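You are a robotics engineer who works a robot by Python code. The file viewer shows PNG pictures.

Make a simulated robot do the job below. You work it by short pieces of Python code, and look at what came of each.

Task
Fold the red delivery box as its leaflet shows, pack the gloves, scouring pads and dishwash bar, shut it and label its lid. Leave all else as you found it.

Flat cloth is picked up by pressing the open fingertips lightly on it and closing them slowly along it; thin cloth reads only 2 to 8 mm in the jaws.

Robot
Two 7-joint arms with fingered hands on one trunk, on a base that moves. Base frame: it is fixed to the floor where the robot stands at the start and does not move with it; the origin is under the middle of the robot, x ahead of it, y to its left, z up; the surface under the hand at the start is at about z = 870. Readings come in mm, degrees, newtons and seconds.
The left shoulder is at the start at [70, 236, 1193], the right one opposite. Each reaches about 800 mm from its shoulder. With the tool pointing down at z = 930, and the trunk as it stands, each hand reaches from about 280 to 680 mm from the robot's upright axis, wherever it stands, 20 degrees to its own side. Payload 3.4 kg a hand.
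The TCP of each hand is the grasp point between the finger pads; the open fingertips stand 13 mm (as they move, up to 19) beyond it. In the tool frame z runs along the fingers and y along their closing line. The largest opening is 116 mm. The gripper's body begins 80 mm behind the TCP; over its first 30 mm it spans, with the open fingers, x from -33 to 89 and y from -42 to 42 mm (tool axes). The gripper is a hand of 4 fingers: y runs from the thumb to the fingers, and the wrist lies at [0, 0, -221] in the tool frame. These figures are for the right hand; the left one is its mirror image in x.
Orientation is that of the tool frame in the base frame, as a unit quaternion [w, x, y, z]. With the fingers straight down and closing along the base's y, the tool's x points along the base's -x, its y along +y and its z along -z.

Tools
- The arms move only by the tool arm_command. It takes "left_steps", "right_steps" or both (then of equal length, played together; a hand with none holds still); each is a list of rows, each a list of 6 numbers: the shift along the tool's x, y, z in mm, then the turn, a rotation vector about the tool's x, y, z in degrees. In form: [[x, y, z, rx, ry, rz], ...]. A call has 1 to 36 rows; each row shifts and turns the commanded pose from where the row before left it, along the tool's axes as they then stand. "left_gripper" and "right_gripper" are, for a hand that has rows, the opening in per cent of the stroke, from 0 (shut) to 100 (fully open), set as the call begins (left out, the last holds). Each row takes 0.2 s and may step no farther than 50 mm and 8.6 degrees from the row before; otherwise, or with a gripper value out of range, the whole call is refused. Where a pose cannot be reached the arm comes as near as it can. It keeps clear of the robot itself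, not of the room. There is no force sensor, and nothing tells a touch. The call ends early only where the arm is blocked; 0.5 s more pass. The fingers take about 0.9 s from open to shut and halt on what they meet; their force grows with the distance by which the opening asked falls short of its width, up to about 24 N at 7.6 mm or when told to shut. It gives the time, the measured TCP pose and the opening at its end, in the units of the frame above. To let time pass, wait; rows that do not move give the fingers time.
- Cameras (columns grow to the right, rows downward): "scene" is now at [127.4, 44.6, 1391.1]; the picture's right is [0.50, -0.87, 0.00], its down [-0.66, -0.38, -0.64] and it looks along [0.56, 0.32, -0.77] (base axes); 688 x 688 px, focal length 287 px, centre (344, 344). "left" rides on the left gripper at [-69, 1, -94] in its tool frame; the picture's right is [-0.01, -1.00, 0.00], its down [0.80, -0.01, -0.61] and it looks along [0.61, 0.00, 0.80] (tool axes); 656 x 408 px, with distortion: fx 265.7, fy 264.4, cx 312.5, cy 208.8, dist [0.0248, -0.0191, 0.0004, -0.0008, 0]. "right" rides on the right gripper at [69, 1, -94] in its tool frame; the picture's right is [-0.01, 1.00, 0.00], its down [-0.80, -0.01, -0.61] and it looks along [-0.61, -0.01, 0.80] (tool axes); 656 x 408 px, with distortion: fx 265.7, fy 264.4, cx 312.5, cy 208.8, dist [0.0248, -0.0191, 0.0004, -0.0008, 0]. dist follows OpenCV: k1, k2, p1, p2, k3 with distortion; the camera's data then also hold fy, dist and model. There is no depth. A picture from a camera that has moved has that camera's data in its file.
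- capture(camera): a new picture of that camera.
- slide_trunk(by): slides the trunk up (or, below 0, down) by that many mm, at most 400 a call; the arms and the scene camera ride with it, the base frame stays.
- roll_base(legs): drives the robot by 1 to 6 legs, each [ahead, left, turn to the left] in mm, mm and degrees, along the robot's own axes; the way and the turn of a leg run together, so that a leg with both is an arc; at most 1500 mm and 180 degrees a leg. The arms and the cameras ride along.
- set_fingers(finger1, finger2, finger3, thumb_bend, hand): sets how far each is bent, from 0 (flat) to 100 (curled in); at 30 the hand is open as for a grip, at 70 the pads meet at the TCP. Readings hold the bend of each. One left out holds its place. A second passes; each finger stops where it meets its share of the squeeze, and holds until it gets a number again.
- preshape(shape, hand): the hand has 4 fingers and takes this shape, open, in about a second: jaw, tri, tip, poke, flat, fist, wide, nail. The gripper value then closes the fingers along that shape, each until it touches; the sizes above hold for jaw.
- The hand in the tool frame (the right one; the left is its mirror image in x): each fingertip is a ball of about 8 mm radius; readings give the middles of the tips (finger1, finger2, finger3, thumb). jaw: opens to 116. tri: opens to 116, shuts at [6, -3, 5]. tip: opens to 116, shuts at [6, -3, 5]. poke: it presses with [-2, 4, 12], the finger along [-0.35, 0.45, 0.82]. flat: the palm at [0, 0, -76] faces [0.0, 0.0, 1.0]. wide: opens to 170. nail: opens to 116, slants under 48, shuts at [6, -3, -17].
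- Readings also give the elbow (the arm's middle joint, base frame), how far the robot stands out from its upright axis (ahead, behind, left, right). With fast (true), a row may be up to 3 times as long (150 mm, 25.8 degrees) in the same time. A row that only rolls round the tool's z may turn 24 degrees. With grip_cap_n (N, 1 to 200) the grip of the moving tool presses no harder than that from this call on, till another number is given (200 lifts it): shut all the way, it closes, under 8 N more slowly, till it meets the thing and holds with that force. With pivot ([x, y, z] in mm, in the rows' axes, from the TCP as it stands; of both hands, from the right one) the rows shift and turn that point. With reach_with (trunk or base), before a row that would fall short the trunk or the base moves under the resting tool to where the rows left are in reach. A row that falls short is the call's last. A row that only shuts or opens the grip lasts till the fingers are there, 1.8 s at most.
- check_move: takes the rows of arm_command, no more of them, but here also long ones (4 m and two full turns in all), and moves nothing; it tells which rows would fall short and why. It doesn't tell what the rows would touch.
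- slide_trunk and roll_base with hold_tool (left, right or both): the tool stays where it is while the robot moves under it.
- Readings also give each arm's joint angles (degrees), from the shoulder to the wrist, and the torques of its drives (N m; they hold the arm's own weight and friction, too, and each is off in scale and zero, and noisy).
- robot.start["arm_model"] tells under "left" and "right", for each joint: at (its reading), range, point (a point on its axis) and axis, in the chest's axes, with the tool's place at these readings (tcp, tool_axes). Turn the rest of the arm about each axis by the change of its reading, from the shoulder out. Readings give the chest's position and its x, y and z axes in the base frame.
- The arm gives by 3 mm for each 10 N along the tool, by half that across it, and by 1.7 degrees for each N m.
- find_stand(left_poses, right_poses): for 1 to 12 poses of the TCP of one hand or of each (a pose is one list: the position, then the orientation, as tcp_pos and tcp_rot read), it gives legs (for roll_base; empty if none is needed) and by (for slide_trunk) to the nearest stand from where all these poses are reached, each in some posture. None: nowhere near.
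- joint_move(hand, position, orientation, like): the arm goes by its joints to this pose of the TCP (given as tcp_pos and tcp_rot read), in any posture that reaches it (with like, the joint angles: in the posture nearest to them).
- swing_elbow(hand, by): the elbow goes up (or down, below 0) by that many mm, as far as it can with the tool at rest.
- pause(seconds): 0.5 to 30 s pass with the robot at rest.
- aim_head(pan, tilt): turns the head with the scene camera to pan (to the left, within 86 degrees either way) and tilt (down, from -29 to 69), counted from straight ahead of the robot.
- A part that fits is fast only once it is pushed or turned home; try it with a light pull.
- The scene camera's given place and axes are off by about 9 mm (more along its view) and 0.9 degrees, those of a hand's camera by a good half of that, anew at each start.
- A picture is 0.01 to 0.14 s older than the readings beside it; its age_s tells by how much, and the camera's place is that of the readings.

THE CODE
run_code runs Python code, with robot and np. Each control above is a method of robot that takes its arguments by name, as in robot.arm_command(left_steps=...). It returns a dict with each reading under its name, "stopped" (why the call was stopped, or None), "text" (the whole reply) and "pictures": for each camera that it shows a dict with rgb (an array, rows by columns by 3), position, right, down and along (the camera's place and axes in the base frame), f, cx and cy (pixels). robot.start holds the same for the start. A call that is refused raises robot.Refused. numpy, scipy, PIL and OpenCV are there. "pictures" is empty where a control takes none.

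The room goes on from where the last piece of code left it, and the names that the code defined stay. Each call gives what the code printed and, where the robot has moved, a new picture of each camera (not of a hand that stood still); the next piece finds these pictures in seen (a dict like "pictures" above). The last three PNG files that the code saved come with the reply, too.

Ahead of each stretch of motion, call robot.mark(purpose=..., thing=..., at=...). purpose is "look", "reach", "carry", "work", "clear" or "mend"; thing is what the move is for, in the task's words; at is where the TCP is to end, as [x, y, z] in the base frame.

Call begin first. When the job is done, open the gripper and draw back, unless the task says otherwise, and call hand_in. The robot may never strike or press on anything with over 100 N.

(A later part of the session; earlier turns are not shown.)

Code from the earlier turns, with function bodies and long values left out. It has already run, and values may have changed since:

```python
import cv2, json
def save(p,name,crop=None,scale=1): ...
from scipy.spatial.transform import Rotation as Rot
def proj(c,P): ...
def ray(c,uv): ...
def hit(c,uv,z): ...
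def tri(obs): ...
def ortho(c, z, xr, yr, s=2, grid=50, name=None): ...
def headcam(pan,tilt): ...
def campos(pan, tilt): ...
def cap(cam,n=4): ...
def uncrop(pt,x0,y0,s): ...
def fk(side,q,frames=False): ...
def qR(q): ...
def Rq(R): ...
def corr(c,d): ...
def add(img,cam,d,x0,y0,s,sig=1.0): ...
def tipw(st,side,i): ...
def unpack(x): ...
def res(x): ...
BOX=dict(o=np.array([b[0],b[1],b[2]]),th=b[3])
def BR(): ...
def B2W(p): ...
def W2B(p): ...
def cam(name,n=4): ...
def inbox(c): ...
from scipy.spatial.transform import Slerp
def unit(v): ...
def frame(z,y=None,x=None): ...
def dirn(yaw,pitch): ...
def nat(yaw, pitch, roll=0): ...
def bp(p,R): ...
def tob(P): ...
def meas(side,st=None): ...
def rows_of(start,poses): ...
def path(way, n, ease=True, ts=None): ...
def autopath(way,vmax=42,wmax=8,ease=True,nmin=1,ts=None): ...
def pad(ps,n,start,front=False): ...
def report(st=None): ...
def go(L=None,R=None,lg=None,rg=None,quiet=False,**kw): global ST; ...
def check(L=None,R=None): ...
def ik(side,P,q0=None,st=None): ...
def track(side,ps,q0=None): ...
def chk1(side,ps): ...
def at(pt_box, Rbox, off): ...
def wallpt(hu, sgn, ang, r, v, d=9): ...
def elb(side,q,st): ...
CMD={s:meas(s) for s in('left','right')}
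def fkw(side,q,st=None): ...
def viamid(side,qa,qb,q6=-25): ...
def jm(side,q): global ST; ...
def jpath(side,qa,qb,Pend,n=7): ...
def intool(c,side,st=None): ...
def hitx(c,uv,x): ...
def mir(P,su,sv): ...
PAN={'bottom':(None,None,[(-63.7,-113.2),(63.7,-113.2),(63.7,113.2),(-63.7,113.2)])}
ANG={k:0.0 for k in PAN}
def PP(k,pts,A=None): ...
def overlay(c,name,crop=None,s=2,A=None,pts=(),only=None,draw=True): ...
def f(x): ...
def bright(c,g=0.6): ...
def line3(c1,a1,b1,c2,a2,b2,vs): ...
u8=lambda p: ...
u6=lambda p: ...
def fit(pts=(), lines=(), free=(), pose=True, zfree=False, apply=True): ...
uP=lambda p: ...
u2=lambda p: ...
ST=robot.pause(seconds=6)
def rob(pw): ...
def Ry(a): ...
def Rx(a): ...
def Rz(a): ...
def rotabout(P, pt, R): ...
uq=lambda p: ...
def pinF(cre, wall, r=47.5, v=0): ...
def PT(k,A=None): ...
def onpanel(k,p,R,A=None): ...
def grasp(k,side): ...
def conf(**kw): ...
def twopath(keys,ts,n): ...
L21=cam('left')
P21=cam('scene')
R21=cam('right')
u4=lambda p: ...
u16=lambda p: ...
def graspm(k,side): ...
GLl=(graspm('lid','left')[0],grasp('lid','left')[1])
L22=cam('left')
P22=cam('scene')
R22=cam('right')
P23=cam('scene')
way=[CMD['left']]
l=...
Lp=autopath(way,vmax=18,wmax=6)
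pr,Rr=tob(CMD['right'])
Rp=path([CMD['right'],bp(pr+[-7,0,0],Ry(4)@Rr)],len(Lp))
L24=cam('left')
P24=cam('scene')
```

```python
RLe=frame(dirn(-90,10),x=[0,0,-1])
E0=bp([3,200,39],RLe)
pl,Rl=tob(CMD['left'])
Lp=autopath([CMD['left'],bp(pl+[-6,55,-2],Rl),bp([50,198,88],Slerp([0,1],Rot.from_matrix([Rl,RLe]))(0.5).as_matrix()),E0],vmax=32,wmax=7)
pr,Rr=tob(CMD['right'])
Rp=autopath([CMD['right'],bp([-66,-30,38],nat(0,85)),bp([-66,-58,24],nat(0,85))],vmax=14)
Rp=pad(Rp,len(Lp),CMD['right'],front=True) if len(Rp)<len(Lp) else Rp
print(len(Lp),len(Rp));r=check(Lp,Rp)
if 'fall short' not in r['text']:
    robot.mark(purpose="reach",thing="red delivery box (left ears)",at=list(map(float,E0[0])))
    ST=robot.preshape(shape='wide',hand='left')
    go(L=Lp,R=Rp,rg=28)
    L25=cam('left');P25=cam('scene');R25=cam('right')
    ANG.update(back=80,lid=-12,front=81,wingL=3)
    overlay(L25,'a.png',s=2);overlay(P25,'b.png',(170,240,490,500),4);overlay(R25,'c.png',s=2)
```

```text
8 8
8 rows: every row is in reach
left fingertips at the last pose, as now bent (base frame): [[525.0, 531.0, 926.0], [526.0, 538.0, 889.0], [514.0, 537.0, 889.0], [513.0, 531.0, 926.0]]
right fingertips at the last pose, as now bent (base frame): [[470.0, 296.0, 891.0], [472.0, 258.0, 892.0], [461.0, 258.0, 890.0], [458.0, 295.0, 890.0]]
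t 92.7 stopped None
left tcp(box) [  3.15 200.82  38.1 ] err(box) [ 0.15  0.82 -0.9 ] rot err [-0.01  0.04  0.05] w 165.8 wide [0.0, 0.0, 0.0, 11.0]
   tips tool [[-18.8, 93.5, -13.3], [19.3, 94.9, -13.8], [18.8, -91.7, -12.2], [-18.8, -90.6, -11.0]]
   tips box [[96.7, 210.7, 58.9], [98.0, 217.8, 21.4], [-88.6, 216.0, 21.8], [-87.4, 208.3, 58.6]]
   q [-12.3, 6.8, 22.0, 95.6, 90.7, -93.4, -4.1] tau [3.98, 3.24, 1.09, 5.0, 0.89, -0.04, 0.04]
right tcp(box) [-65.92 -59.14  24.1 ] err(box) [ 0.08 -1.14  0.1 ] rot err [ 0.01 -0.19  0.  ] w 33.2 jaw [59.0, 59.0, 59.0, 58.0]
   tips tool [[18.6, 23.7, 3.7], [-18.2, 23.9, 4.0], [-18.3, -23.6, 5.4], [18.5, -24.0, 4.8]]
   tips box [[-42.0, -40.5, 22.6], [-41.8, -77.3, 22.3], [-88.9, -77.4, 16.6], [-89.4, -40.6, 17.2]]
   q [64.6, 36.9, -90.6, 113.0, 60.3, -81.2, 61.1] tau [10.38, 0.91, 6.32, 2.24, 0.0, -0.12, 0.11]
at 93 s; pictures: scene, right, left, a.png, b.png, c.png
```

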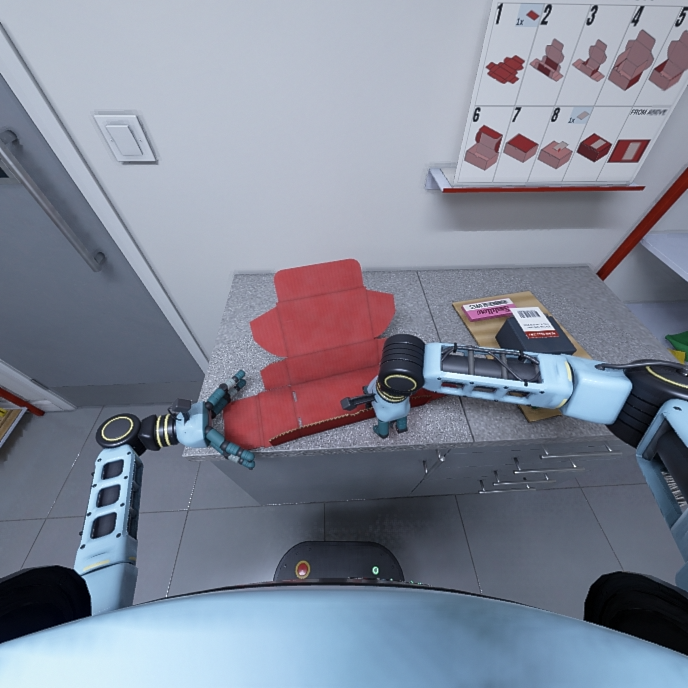

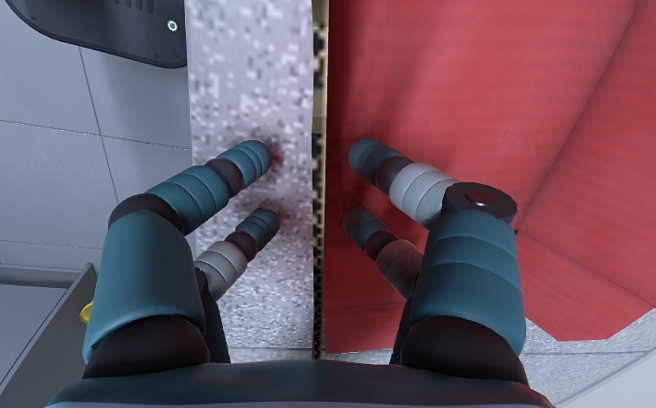

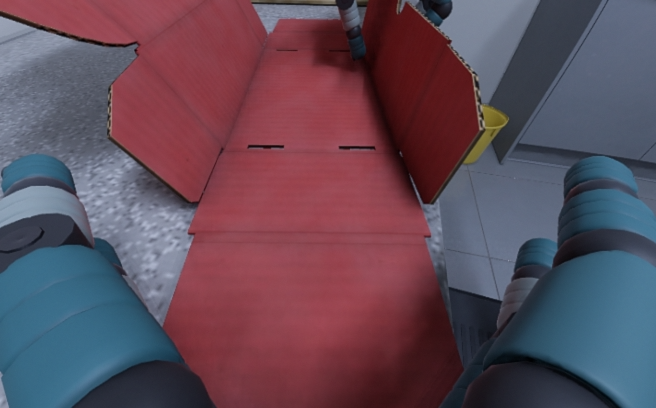

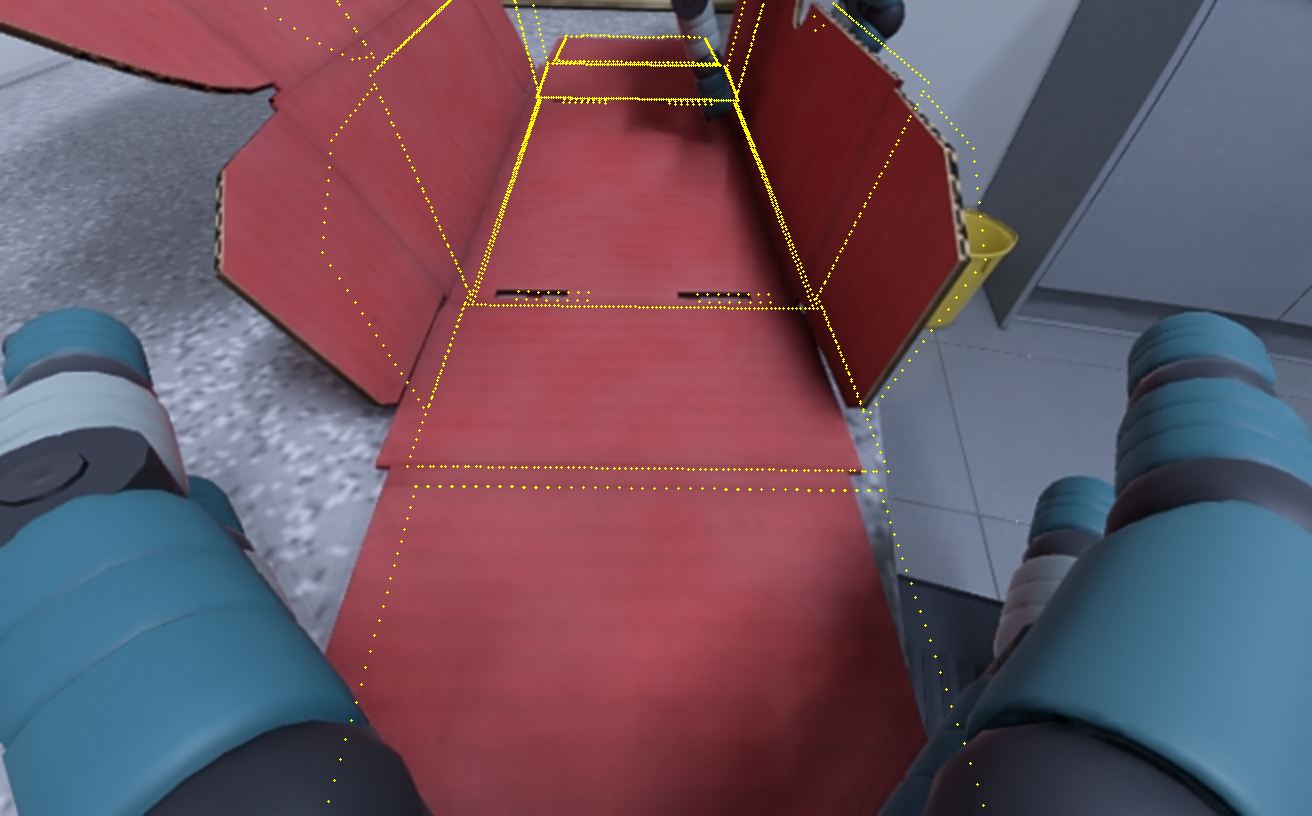

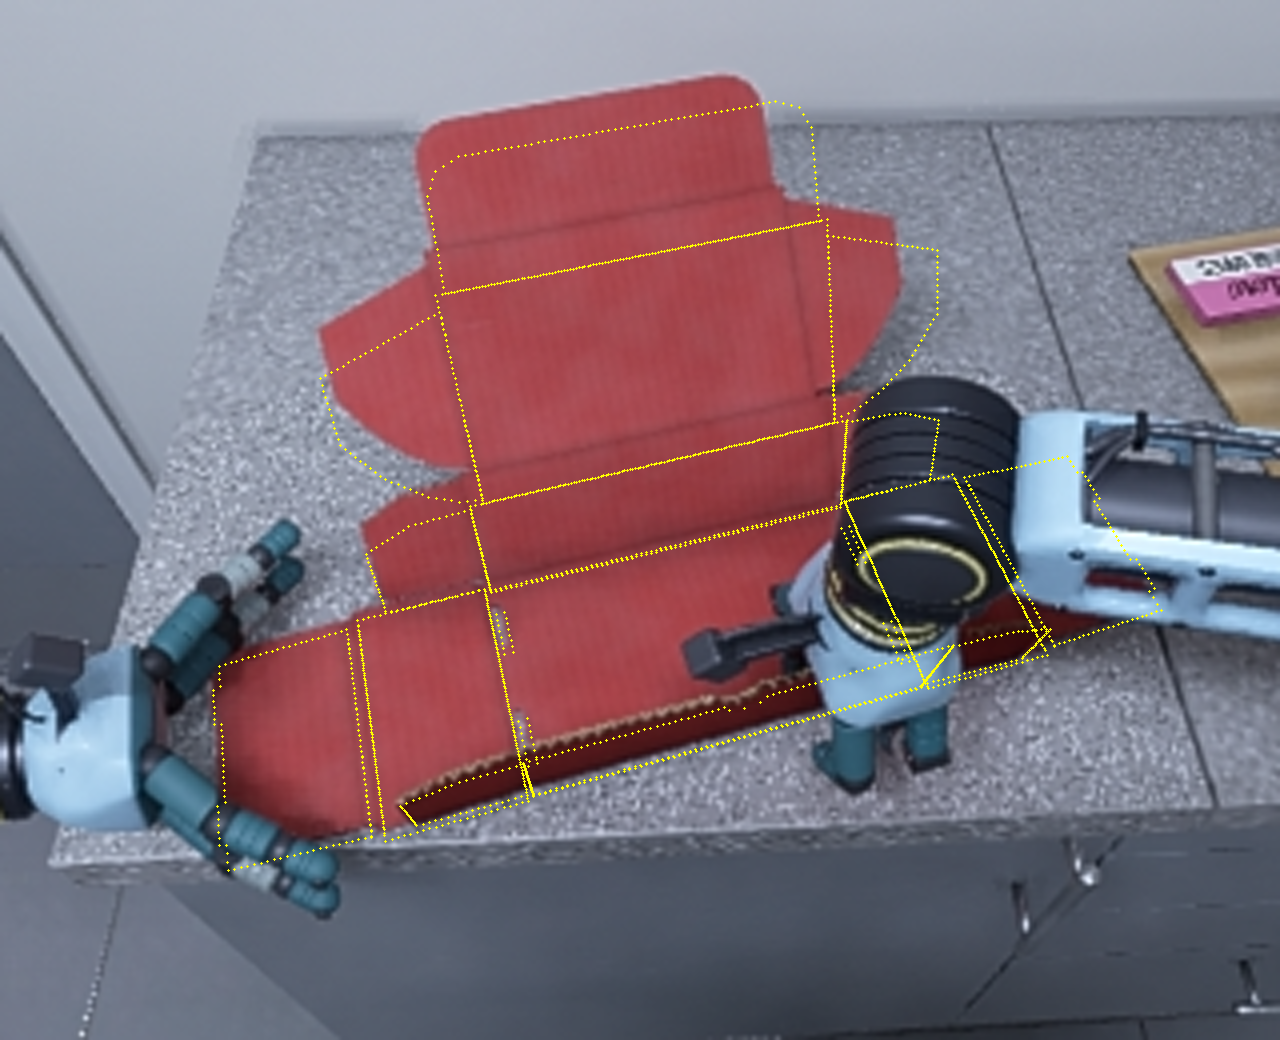

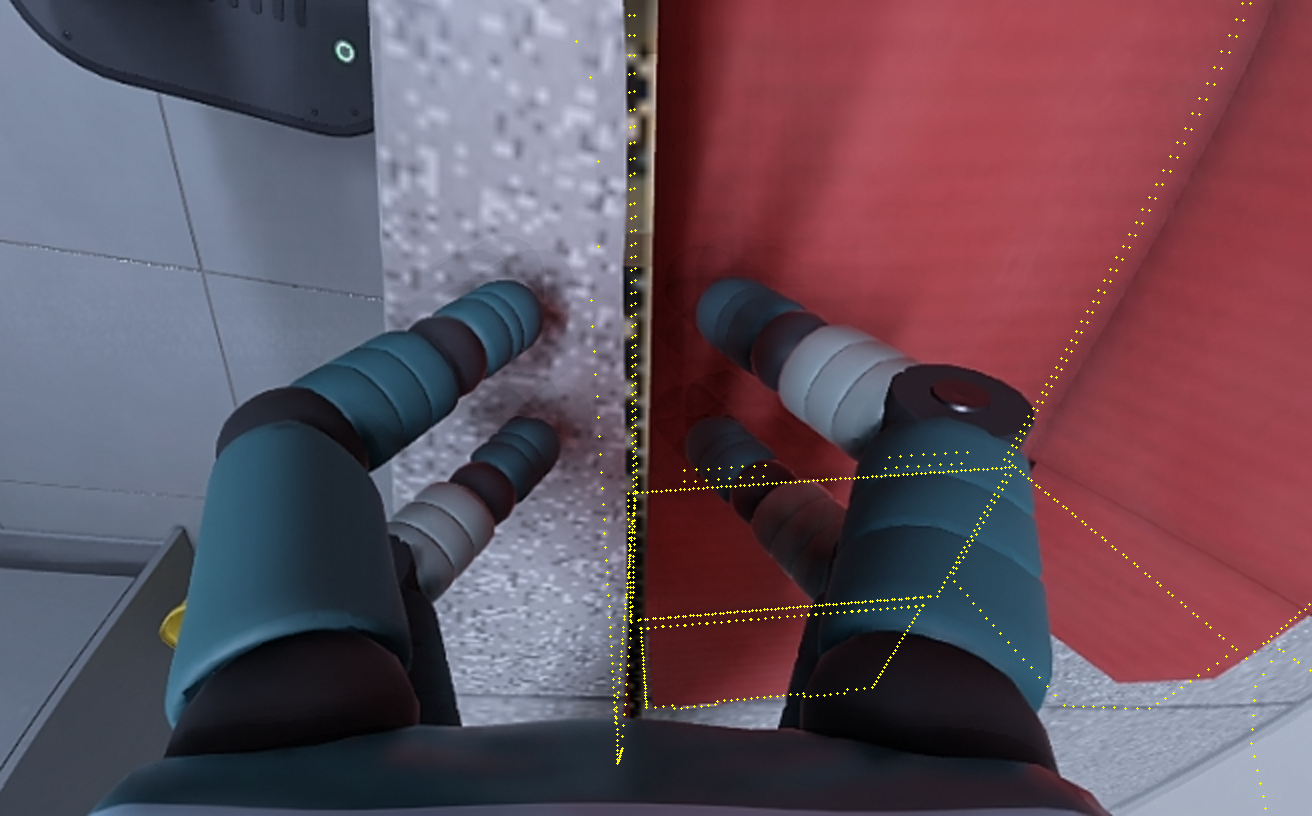

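```python
u5=lambda p:uncrop(p,170,240,4)
ANG.update(back=64,lid=-18,front=83,wingL=0)
fit([(L25,'bottom',(47,107),u2((497,293))),(L25,'bottom',(20.6,107),u2((568,293))),(L25,'bottom',(-20.6,107),u2((679,295))),(L25,'bottom',(-47,107),u2((749,296))),(L25,'outL',(65.3,187),u2((377,467))),(L25,'outL',(-65.3,187),u2((861,473))),(L25,'inR',(58,-264.4),u2((557,39))),
(L25,'earBL',(119.5,170),u2((224,270))),(L25,'earBL',(133,144),u2((225,174))),(L25,'earBL',(69,170),u2((380,402))),(L25,'earFL',(-119.5,170),u2((958,258))),(L25,'earFL',(-133,144),u2((945,150))),(L25,'lid',(139,103),u2((275,88))),
(P25,'wingL',(232,166),u5((319,333))),(P25,'wingR',(232,-166),u5((892,218))),(P25,'earBL',(119.5,170),u5((361,524))),(P25,'lid',(262,-98),u5((777,184))),(P25,'lid',(262,98),u5((431,251))),
(R25,'earBR',(119.5,-170),u2((1116,682))),(R25,'earBR',(133,-144),u2((1214,678)))],[(R25,'front',(-137.2,0),(-137.2,110),u2((657,50))),(R25,'front',(-137.2,0),(-137.2,110),u2((650,400))),(R25,'bottom',(63.7,0),(63.7,110),u2((1270,5))),(R25,'bottom',(63.7,0),(63.7,110),u2((1080,350)))],free=['front','back','lid','wingL','earBL','earFL','tilt','lift'])
overlay(L25,'a.png',s=2);overlay(P25,'b.png',(170,240,490,500),4)
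```

```text
shift(box) [7.02 0.29 0.  ] turn -0.19 {'front': np.float64(80.4), 'back': np.float64(62.1), 'lid': np.float64(-11.9), 'wingL': np.float64(10.1), 'earBL': np.float64(0.3), 'earFL': np.float64(-0.8), 'tilt': np.float64(-0.1), 'lift': np.float64(0.4)}
 res [-0.2  0.8 -0.1  1.3 -0.3  0.9  0.2  0.8  0.4 -0.8 -0.1 -1.   0.8 -1.9 -0.6  0.4 -0.2 -3.2  6.5  3.4 -0.4  0.8  0.7 -1.2  0.9  0.   0.5 -1.   0.5 -0.5  0.4
 -0.2  0.1  0.3  1.1 -0.7  0.2  0.1 -0.4 -1.5 -0.1  0.  -1.5 -3.6]
{'o': array([534.18, 339.16, 869.8 ]), 'th': np.float64(3.2124318829280742)}
at 93 s; pictures: a.png, b.png
```

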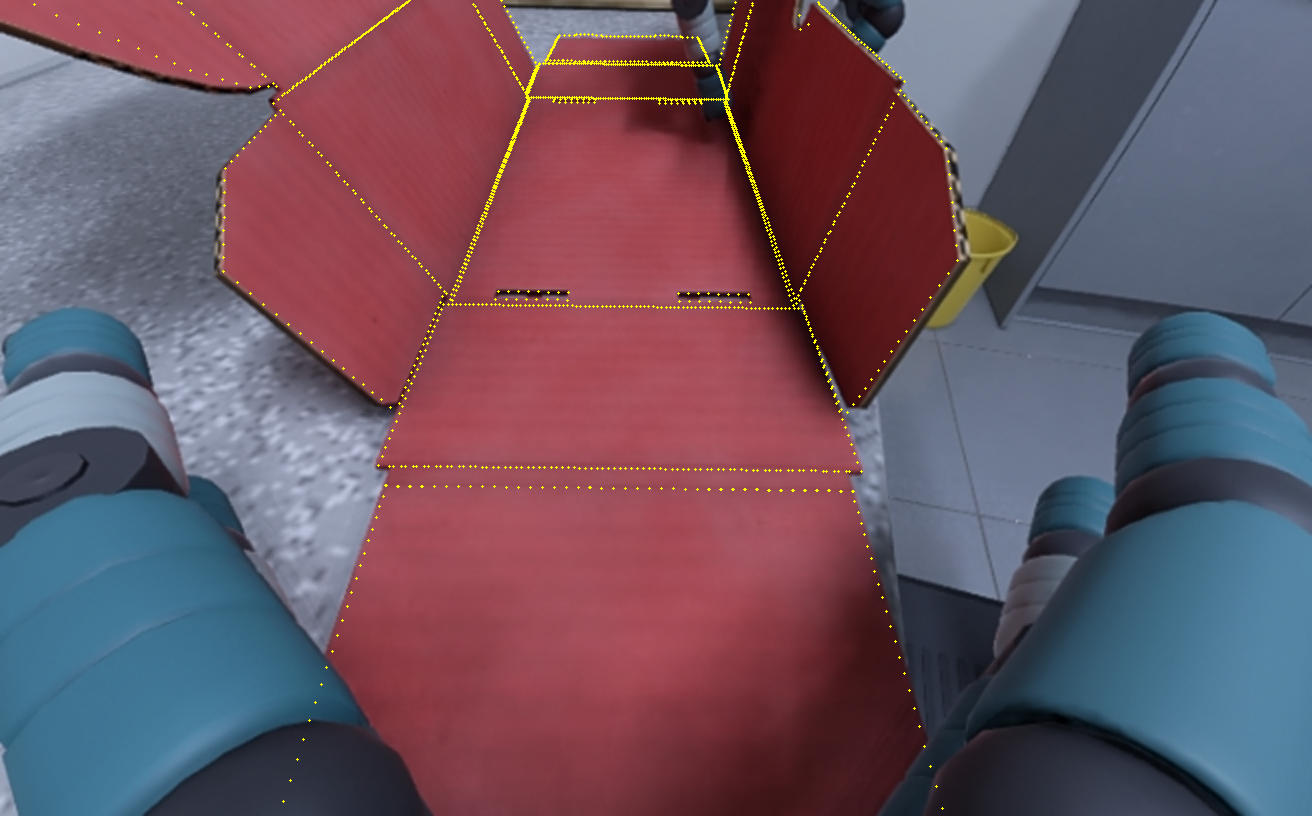

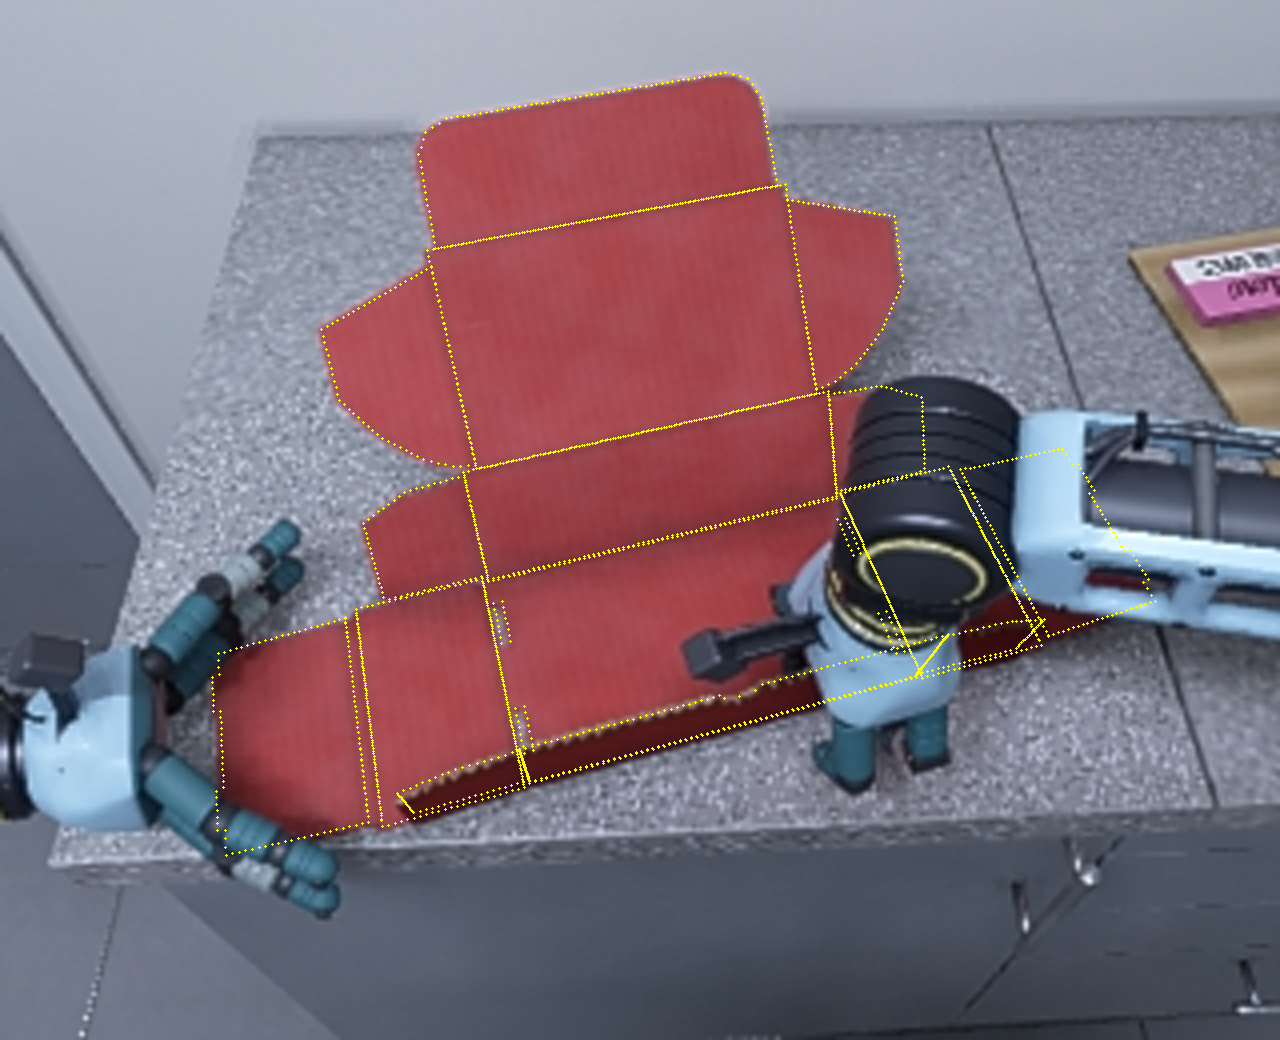

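```python
ANG.update(tilt=0,lift=0,roll=0,wingL=5,earBL=0,earFL=0)
pr,Rr=tob(CMD['right']);print(pr)
Pg=(np.array([-68.3,pr[1],24]),nat(0,83))
robot.mark(purpose="reach",thing="red delivery box (front wall)",at=list(map(float,B2W(Pg[0]))))
go(R=path([CMD['right'],bp(*Pg)],2,ease=False),rg=0)
B_old=dict(o=BOX['o'].copy(),th=BOX['th']);B_new=dict(o=np.array([569,444.8,B_old['o'][2]]),th=-10.1)
Lrel=tob(CMD['left']);Lend=(np.array([0,196,38.]),RLe)
n=10;w=np.minimum(1,np.minimum(np.arange(1,n+1),np.arange(n,0,-1))/2.5);Lp=[];Rp=[]
for s_ in np.cumsum(w)/w.sum():
    BOX['o']=B_old['o']+(B_new['o']-B_old['o'])*s_;BOX['th']=B_old['th']+(B_new['th']-B_old['th'])*s_
    Rp.append(bp(*Pg));Lp.append(bp(Lrel[0]+(Lend[0]-Lrel[0])*s_,RLe))
r=check(Lp,Rp)
if 'fall short' not in r['text']:
    robot.mark(purpose="carry",thing="red delivery box",at=list(map(float,Rp[-1][0])))
    go(L=Lp,R=Rp)
    L26=cam('left');P26=cam('scene');R26=cam('right')
    overlay(L26,'a.png',s=2);overlay(P26,'b.png',(130,240,450,500),4)
else: BOX.update(B_old)
```

```text
[-72.83 -58.54  24.  ]
t 93.7 stopped None
left tcp(box) [ -4.45 200.51  38.2 ] err(box) [ 0.25  0.81 -0.8 ] rot err [-0.13  0.06 -0.07] w 165.8 wide [0.0, 0.0, 0.0, 11.0]
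   tips tool [[-18.8, 93.5, -13.3], [19.3, 94.9, -13.8], [18.8, -91.7, -12.2], [-18.8, -90.6, -11.0]]
   tips box [[89.0, 210.6, 58.9], [90.4, 217.6, 21.5], [-96.2, 215.5, 21.9], [-95.0, 207.9, 58.7]]
   q [-12.3, 6.8, 22.0, 95.6, 90.6, -93.3, -4.1] tau [3.5, 2.64, 1.06, 4.83, 0.9, -0.04, -0.01]
right tcp(box) [-67.  -59.1  25. ] err(box) [ 1.3  -0.56  1.  ] rot err [ 0.07  0.27 -0.2 ] w 11.6 jaw [65.0, 65.0, 66.0, 67.0]
   tips tool [[18.9, 14.6, 4.3], [-18.8, 14.8, 4.2], [-18.7, -13.1, 4.6], [18.0, -12.5, 5.0]]
   tips box [[-51.9, -40.2, 22.5], [-51.9, -77.9, 22.5], [-79.5, -77.7, 18.9], [-78.8, -41.0, 18.6]]
   q [64.5, 37.1, -90.5, 113.3, 58.8, -80.4, 61.9] tau [10.06, 1.09, 6.26, 2.34, -0.03, -0.13, 0.07]
10 rows: every row is in reach
left fingertips at the last pose, as now bent (base frame): [[697.0, 631.0, 928.0], [700.0, 638.0, 891.0], [516.0, 669.0, 890.0], [515.0, 661.0, 928.0]]
right fingertips at the last pose, as now bent (base frame): [[510.0, 416.0, 892.0], [504.0, 378.0, 893.0], [477.0, 383.0, 888.0], [484.0, 419.0, 888.0]]
t 96.4 stopped None
left tcp(box) [  0.11 197.28  38.5 ] err(box) [0.11 1.28 0.5 ] rot err [-0.22  0.07 -0.14] w 165.8 wide [0.0, 0.0, 0.0, 11.0]
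   tips tool [[-18.8, 93.5, -13.3], [19.3, 94.9, -13.8], [18.8, -91.7, -12.2], [-18.8, -90.6, -11.0]]
   tips box [[93.7, 207.0, 59.2], [95.0, 213.9, 21.7], [-91.6, 212.7, 22.2], [-90.5, 205.1, 59.0]]
   q [20.4, 29.9, 8.8, 46.1, 98.4, -109.7, -20.4] tau [7.87, 7.11, 2.32, 3.9, 0.77, -0.24, 0.0]
right tcp(box) [-66.9  -57.83  24.9 ] err(box) [1.4  0.71 0.9 ] rot err [-0.36  0.13 -0.16] w 0.0 jaw [69.0, 70.0, 72.0, 71.0]
   tips tool [[19.3, 9.9, 3.0], [-18.7, 8.5, 2.5], [-18.9, -3.9, 4.5], [18.4, -3.2, 2.9]]
   tips box [[-56.7, -38.6, 23.0], [-58.2, -76.6, 23.6], [-70.3, -76.7, 20.1], [-69.7, -39.4, 21.5]]
   q [62.0, 10.9, -88.9, 96.2, 55.4, -88.0, 82.0] tau [10.46, -1.35, 6.25, 2.6, -0.01, -0.14, 0.05]
at 96 s; pictures: scene, right, left, a.png, b.png
```

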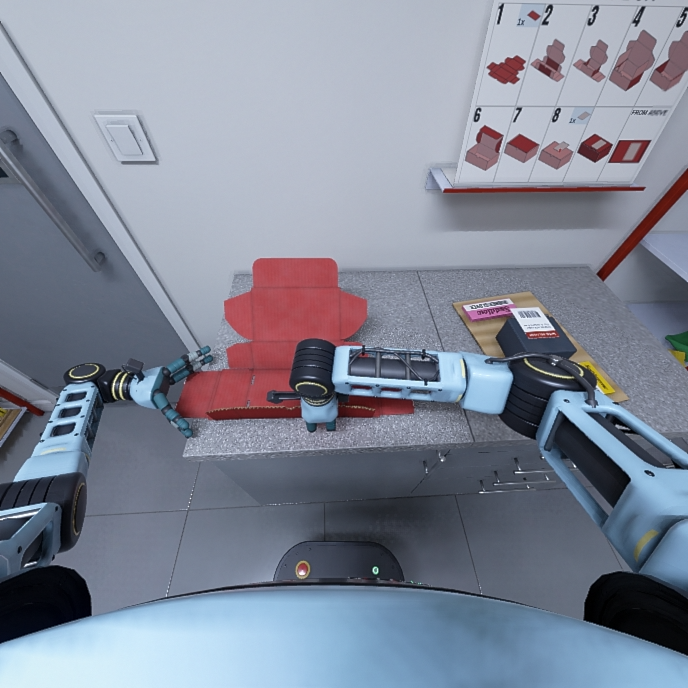

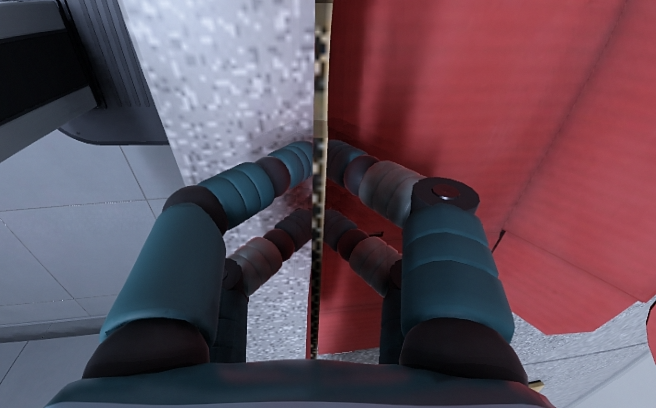

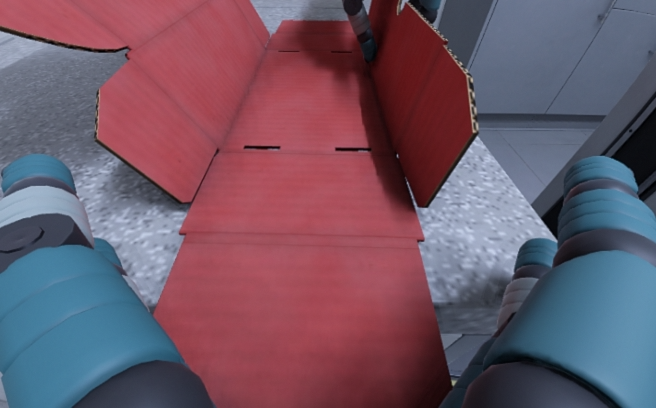

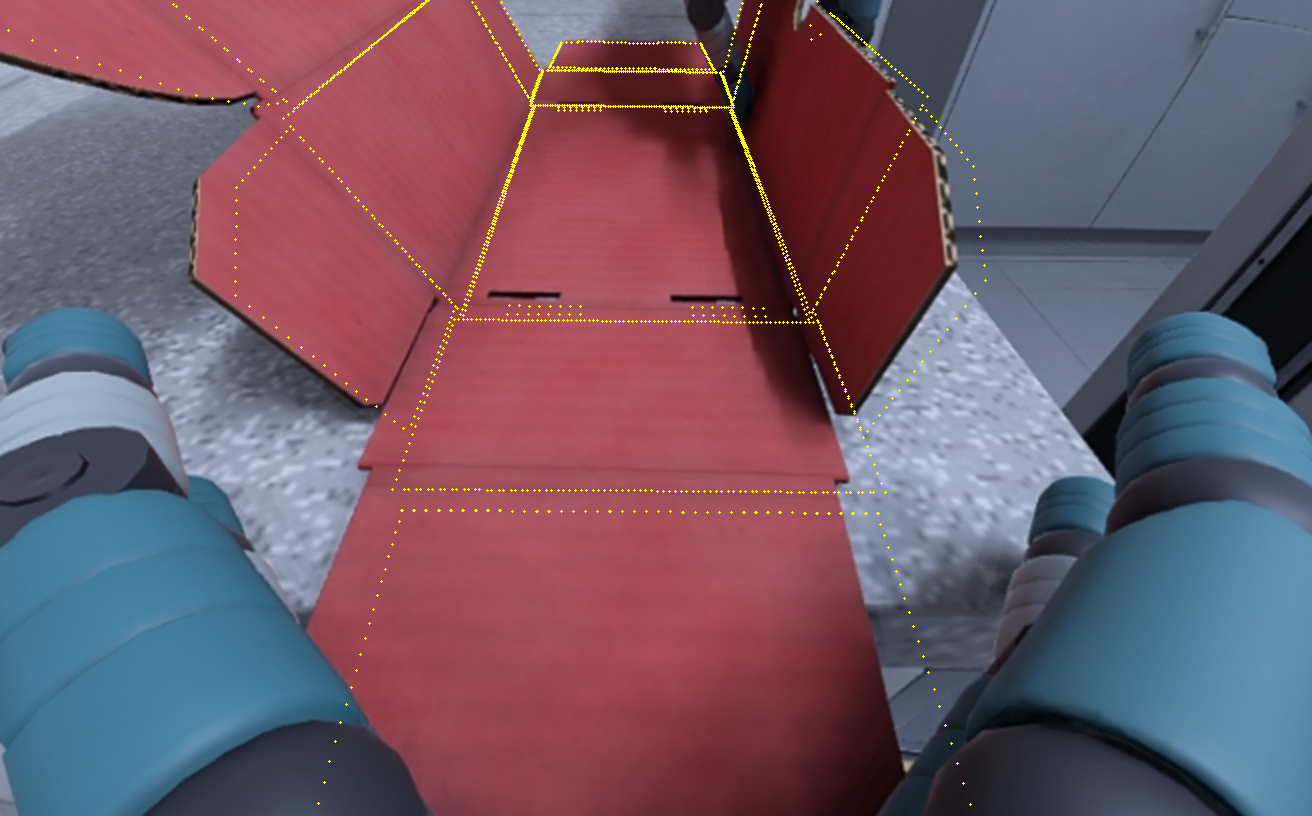

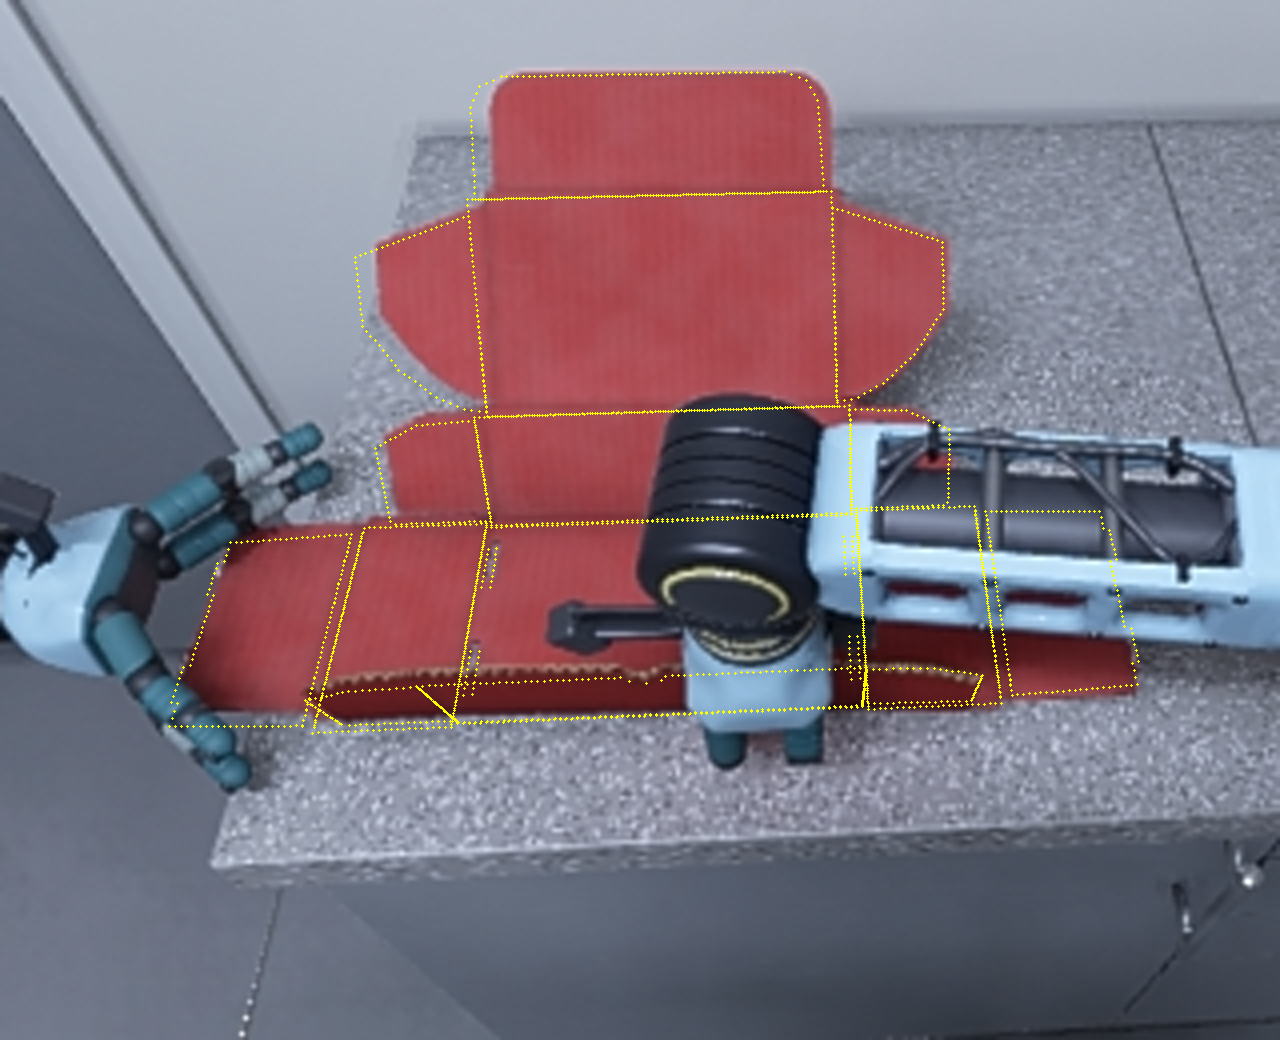

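```python
u6=lambda p:uncrop(p,130,240,4)
fit([(L26,'bottom',(47,106),u2((488,294))),(L26,'bottom',(20.6,106),u2((560,295))),(L26,'bottom',(-20.6,106),u2((671,298))),(L26,'bottom',(-47,106),u2((742,299))),(L26,'outL',(65.3,187),u2((360,466))),(L26,'outL',(-65.3,187),u2((847,481))),(L26,'inR',(58,-264.4),u2((563,41))),
(L26,'earBL',(119.5,170),u2((197,278))),(L26,'earBL',(133,144),u2((201,181))),(L26,'earFL',(-119.5,170),u2((946,266))),(L26,'earFL',(-133,144),u2((934,151))),(L26,'lid',(139,103),u2((258,96))),
(P26,'wingL',(232,166),u6((375,244))),(P26,'wingR',(232,-166),u6((947,241))),(P26,'inR',(-58,-264.4),u6((1136,691))),(R26,'earBR',(119.5,-170),(544,334)),(R26,'earBR',(133,-144),(592,331))],free=['front','back','lid','wingL'])
def hs(side,pitch,lean=0):
    # handshake frame: fingers point at the box from its end, camera up, fingers 1,2 at the back; lean: top toward +u
    return Ry(lean)@(frame(dirn(90,pitch),x=[0,0,1]) if side=='right' else frame(dirn(-90,pitch),x=[0,0,-1]))
RB0=hs('right',18,10)
Gb=np.array([69,-101,38.])
pr,Rr=tob(CMD['right'])
way=[CMD['right'],bp(pr+[0,-6,62],Rr),bp([-25,-170,112],Slerp([0,1],Rot.from_matrix([Rr,RB0]))(0.55).as_matrix()),bp([55,-210,62],RB0),bp(Gb+[0,-80,12],RB0),bp(Gb,RB0)]
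Rp=autopath(way,vmax=34,wmax=8);print(len(Rp),chk1('right',Rp));print(track('right',Rp[::2]).round())
def handpts(P,w,side='right'):
    # spheres (centre, radius) of the hand in the box frame; w = opening in mm
    p_,R_=tob(P);yt=w/2+8;yk=35+(yt-6)*20/60;zk=-33-(yt-6)*8/60;m=1 if side=='right' else -1;S=[]
    for x in(-19,19):
        for sg in(-1,1):
            a,b_,c=np.array([x,sg*yt,5]),np.array([x,sg*yk,zk]),np.array([x,sg*28,-80])
            S+=[(a+(b_-a)*t,8+3*t) for t in np.linspace(0,1,5)]+[(b_+(c-b_)*t,12) for t in np.linspace(0,1,5)]
    S+=[(np.array([x,y,z]),12) for x in(-21,0,21) for y in(-30,0,30) for z in(-88,-105,-122)]+[(np.array([0,0,z]),34) for z in(-150,-175)]+[(np.array([0,0,-221]),58)]
    S+=[(np.array([m*73,0,-99]),18),(np.array([m*50,0,-105]),8)]
    return np.array([p_+R_@s[0] for s in S]),np.array([s[1] for s in S],float)
def clear(P,w,side='right',A=None,skip=(),table=True):
    C_,r_=handpts(P,w,side);out={}
    if table: out['table']=float((C_[:,2]-r_+2).min())
    for k in PAN:
        if k in skip: continue
        T=PT(k,A);Q=(C_-T[:3,3])@T[:3,:3];poly=np.array(PAN[k][2],np.float32)
        d2=np.array([max(0,-cv2.pointPolygonTest(poly,(float(q[0]),float(q[1])),True)) for q in Q])
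        out[k]=float((np.hypot(d2,np.maximum(0,np.abs(Q[:,2]+1)-1))-r_).min())
    return out
def worst(ps,w,side='right',lim=8,**kw):
    for i,P in enumerate(ps):
        o=clear(P,w[i] if hasattr(w,'__len__') else w,side,**kw);s_={k:round(v) for k,v in o.items() if v<lim}
        print(i,tob(P)[0].round(),s_)
worst(Rp,72)
```

```text
shift(box) [ 4.93 -6.02  0.  ] turn -1.65 {'front': np.float64(78.6), 'back': np.float64(57.0), 'lid': np.float64(-5.7), 'wingL': np.float64(19.0)}
 res [ 1.   0.8 -0.   1.3 -0.8  1.2 -1.1  1.6  1.6 -0.5 -2.6 -0.9  1.  -0.8  0.5  1.7  0.6  1.  -3.5  2.6  0.5  4.5  0.7  4.5  0.3  0.   3.1 -0.6  2.3 -0.7  1.8
  2.9  0.1  0.9]
{'o': array([572.8 , 438.01, 869.8 ]), 'th': np.float64(-11.752287064040107)}
21 every row is in reach
[[ 71.  11. -96.  98.  64. -83.  86.   0.]
 [ 82.  13. -98. 103.  73. -81.  88.   0.]
 [ 80.  26. -94. 109.  75. -73.  83.   0.]
 [ 74.  39. -87. 112.  80. -66.  71.   0.]
 [ 65.  49. -79. 110.  91. -61.  55.   0.]
 [ 55.  52. -68. 103. 103. -60.  39.   0.]
 [ 43.  48. -55.  90. 112. -65.  23.   0.]
 [ 37.  36. -43.  70. 115. -75.  10.   0.]
 [ 42.  23. -37.  46. 114. -84.  -2.   0.]
 [ 43.  14. -37.  39. 109. -80.  -3.   0.]
 [ 42.  10. -37.  41. 107. -77.  -1.   0.]]
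0 [-72. -55.  39.] {}
1 [-72. -57.  68.] {}
2 [-72. -61.  87.] {}
3 [-69. -70.  94.] {}
4 [-64. -83.  99.] {}
5 [-58. -99. 104.] {}
6 [ -51. -118.  107.] {}
7 [ -43. -136.  110.] {}
8 [ -35. -153.  111.] {}
9 [ -27. -167.  112.] {}
10 [ -19. -177.  111.] {}
11 [  -8. -187.  106.] {}
12 [   4. -197.   98.] {}
13 [  19. -205.   88.] {}
14 [  34. -210.   77.] {}
15 [  49. -211.   66.] {}
16 [  64. -198.   55.] {}
17 [  71. -169.   47.] {}
18 [  73. -140.   41.] {}
19 [  71. -114.   38.] {'table': 6, 'earBR': 8, 'wingR': 6}
20 [  69. -101.   38.] {'table': 5, 'back': 6, 'earBR': 0, 'lid': 7, 'wingR': 0}
at 96 s; pictures: scene
```

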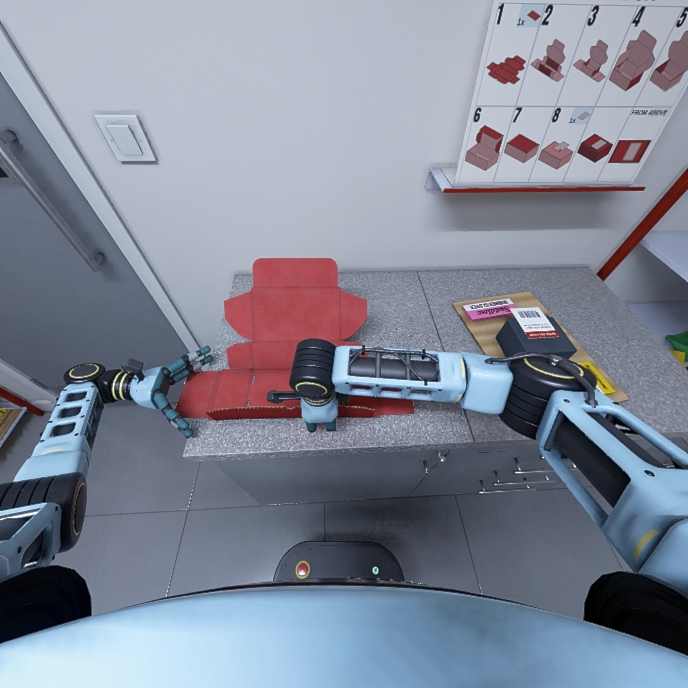

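```python
RB0=hs('right',18,14);Gb=np.array([71,-103,38.])
way=[CMD['right'],bp(pr+[0,-6,62],Rr),bp([-25,-170,112],Slerp([0,1],Rot.from_matrix([Rr,RB0]))(0.55).as_matrix()),bp([57,-210,62],RB0),bp(Gb+[0,-80,12],RB0),bp(Gb,RB0)]
Rp=[CMD['right']]+autopath(way,vmax=38,wmax=8.4)
robot.mark(purpose="reach",thing="red delivery box (back wall's right end)",at=list(map(float,Rp[-1][0])))
go(R=Rp[:-3],rg=62)
L27=cam('left');P27=cam('scene');R27=cam('right')
overlay(R27,'a.png',s=2);overlay(P27,'b.png',(130,240,450,500),4);overlay(L27,'c.png',s=2)
```

```text
t 101.1 stopped None
left tcp(box) [-10.9  203.13  38.2 ] err(box) [-0.15  1.34  0.2 ] rot err [-0.17  0.11  0.03] w 165.8 wide [0.0, 0.0, 0.0, 11.0]
   tips tool [[-18.8, 93.5, -13.3], [19.3, 94.9, -13.8], [18.8, -91.7, -12.2], [-18.8, -90.6, -11.0]]
   tips box [[82.3, 215.8, 58.8], [83.4, 222.8, 21.3], [-103.0, 215.7, 22.0], [-101.6, 208.1, 58.8]]
   q [20.3, 29.9, 8.8, 46.0, 98.3, -109.6, -20.6] tau [8.54, 6.79, 2.0, 3.82, 0.78, -0.32, -0.04]
right tcp(box) [  71.64 -186.73   52.8 ] err(box) [1.55 0.25 1.67] rot err [ 0.18 -0.02 -0.14] w 71.2 jaw [45.0, 45.0, 45.0, 45.0]
   tips tool [[19.1, 44.4, 4.6], [-18.6, 42.9, 5.1], [-19.9, -43.7, 4.1], [17.5, -43.5, 4.9]]
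   tips box [[118.8, -176.6, 58.4], [108.6, -187.6, 23.7], [24.4, -188.8, 43.8], [33.1, -176.6, 78.0]]
   q [47.3, 22.3, -49.5, 39.5, 124.0, -81.9, -1.6] tau [13.45, 1.74, 3.83, 3.39, 0.79, -0.35, 0.06]
at 101 s; pictures: scene, right, a.png, b.png, c.png
```

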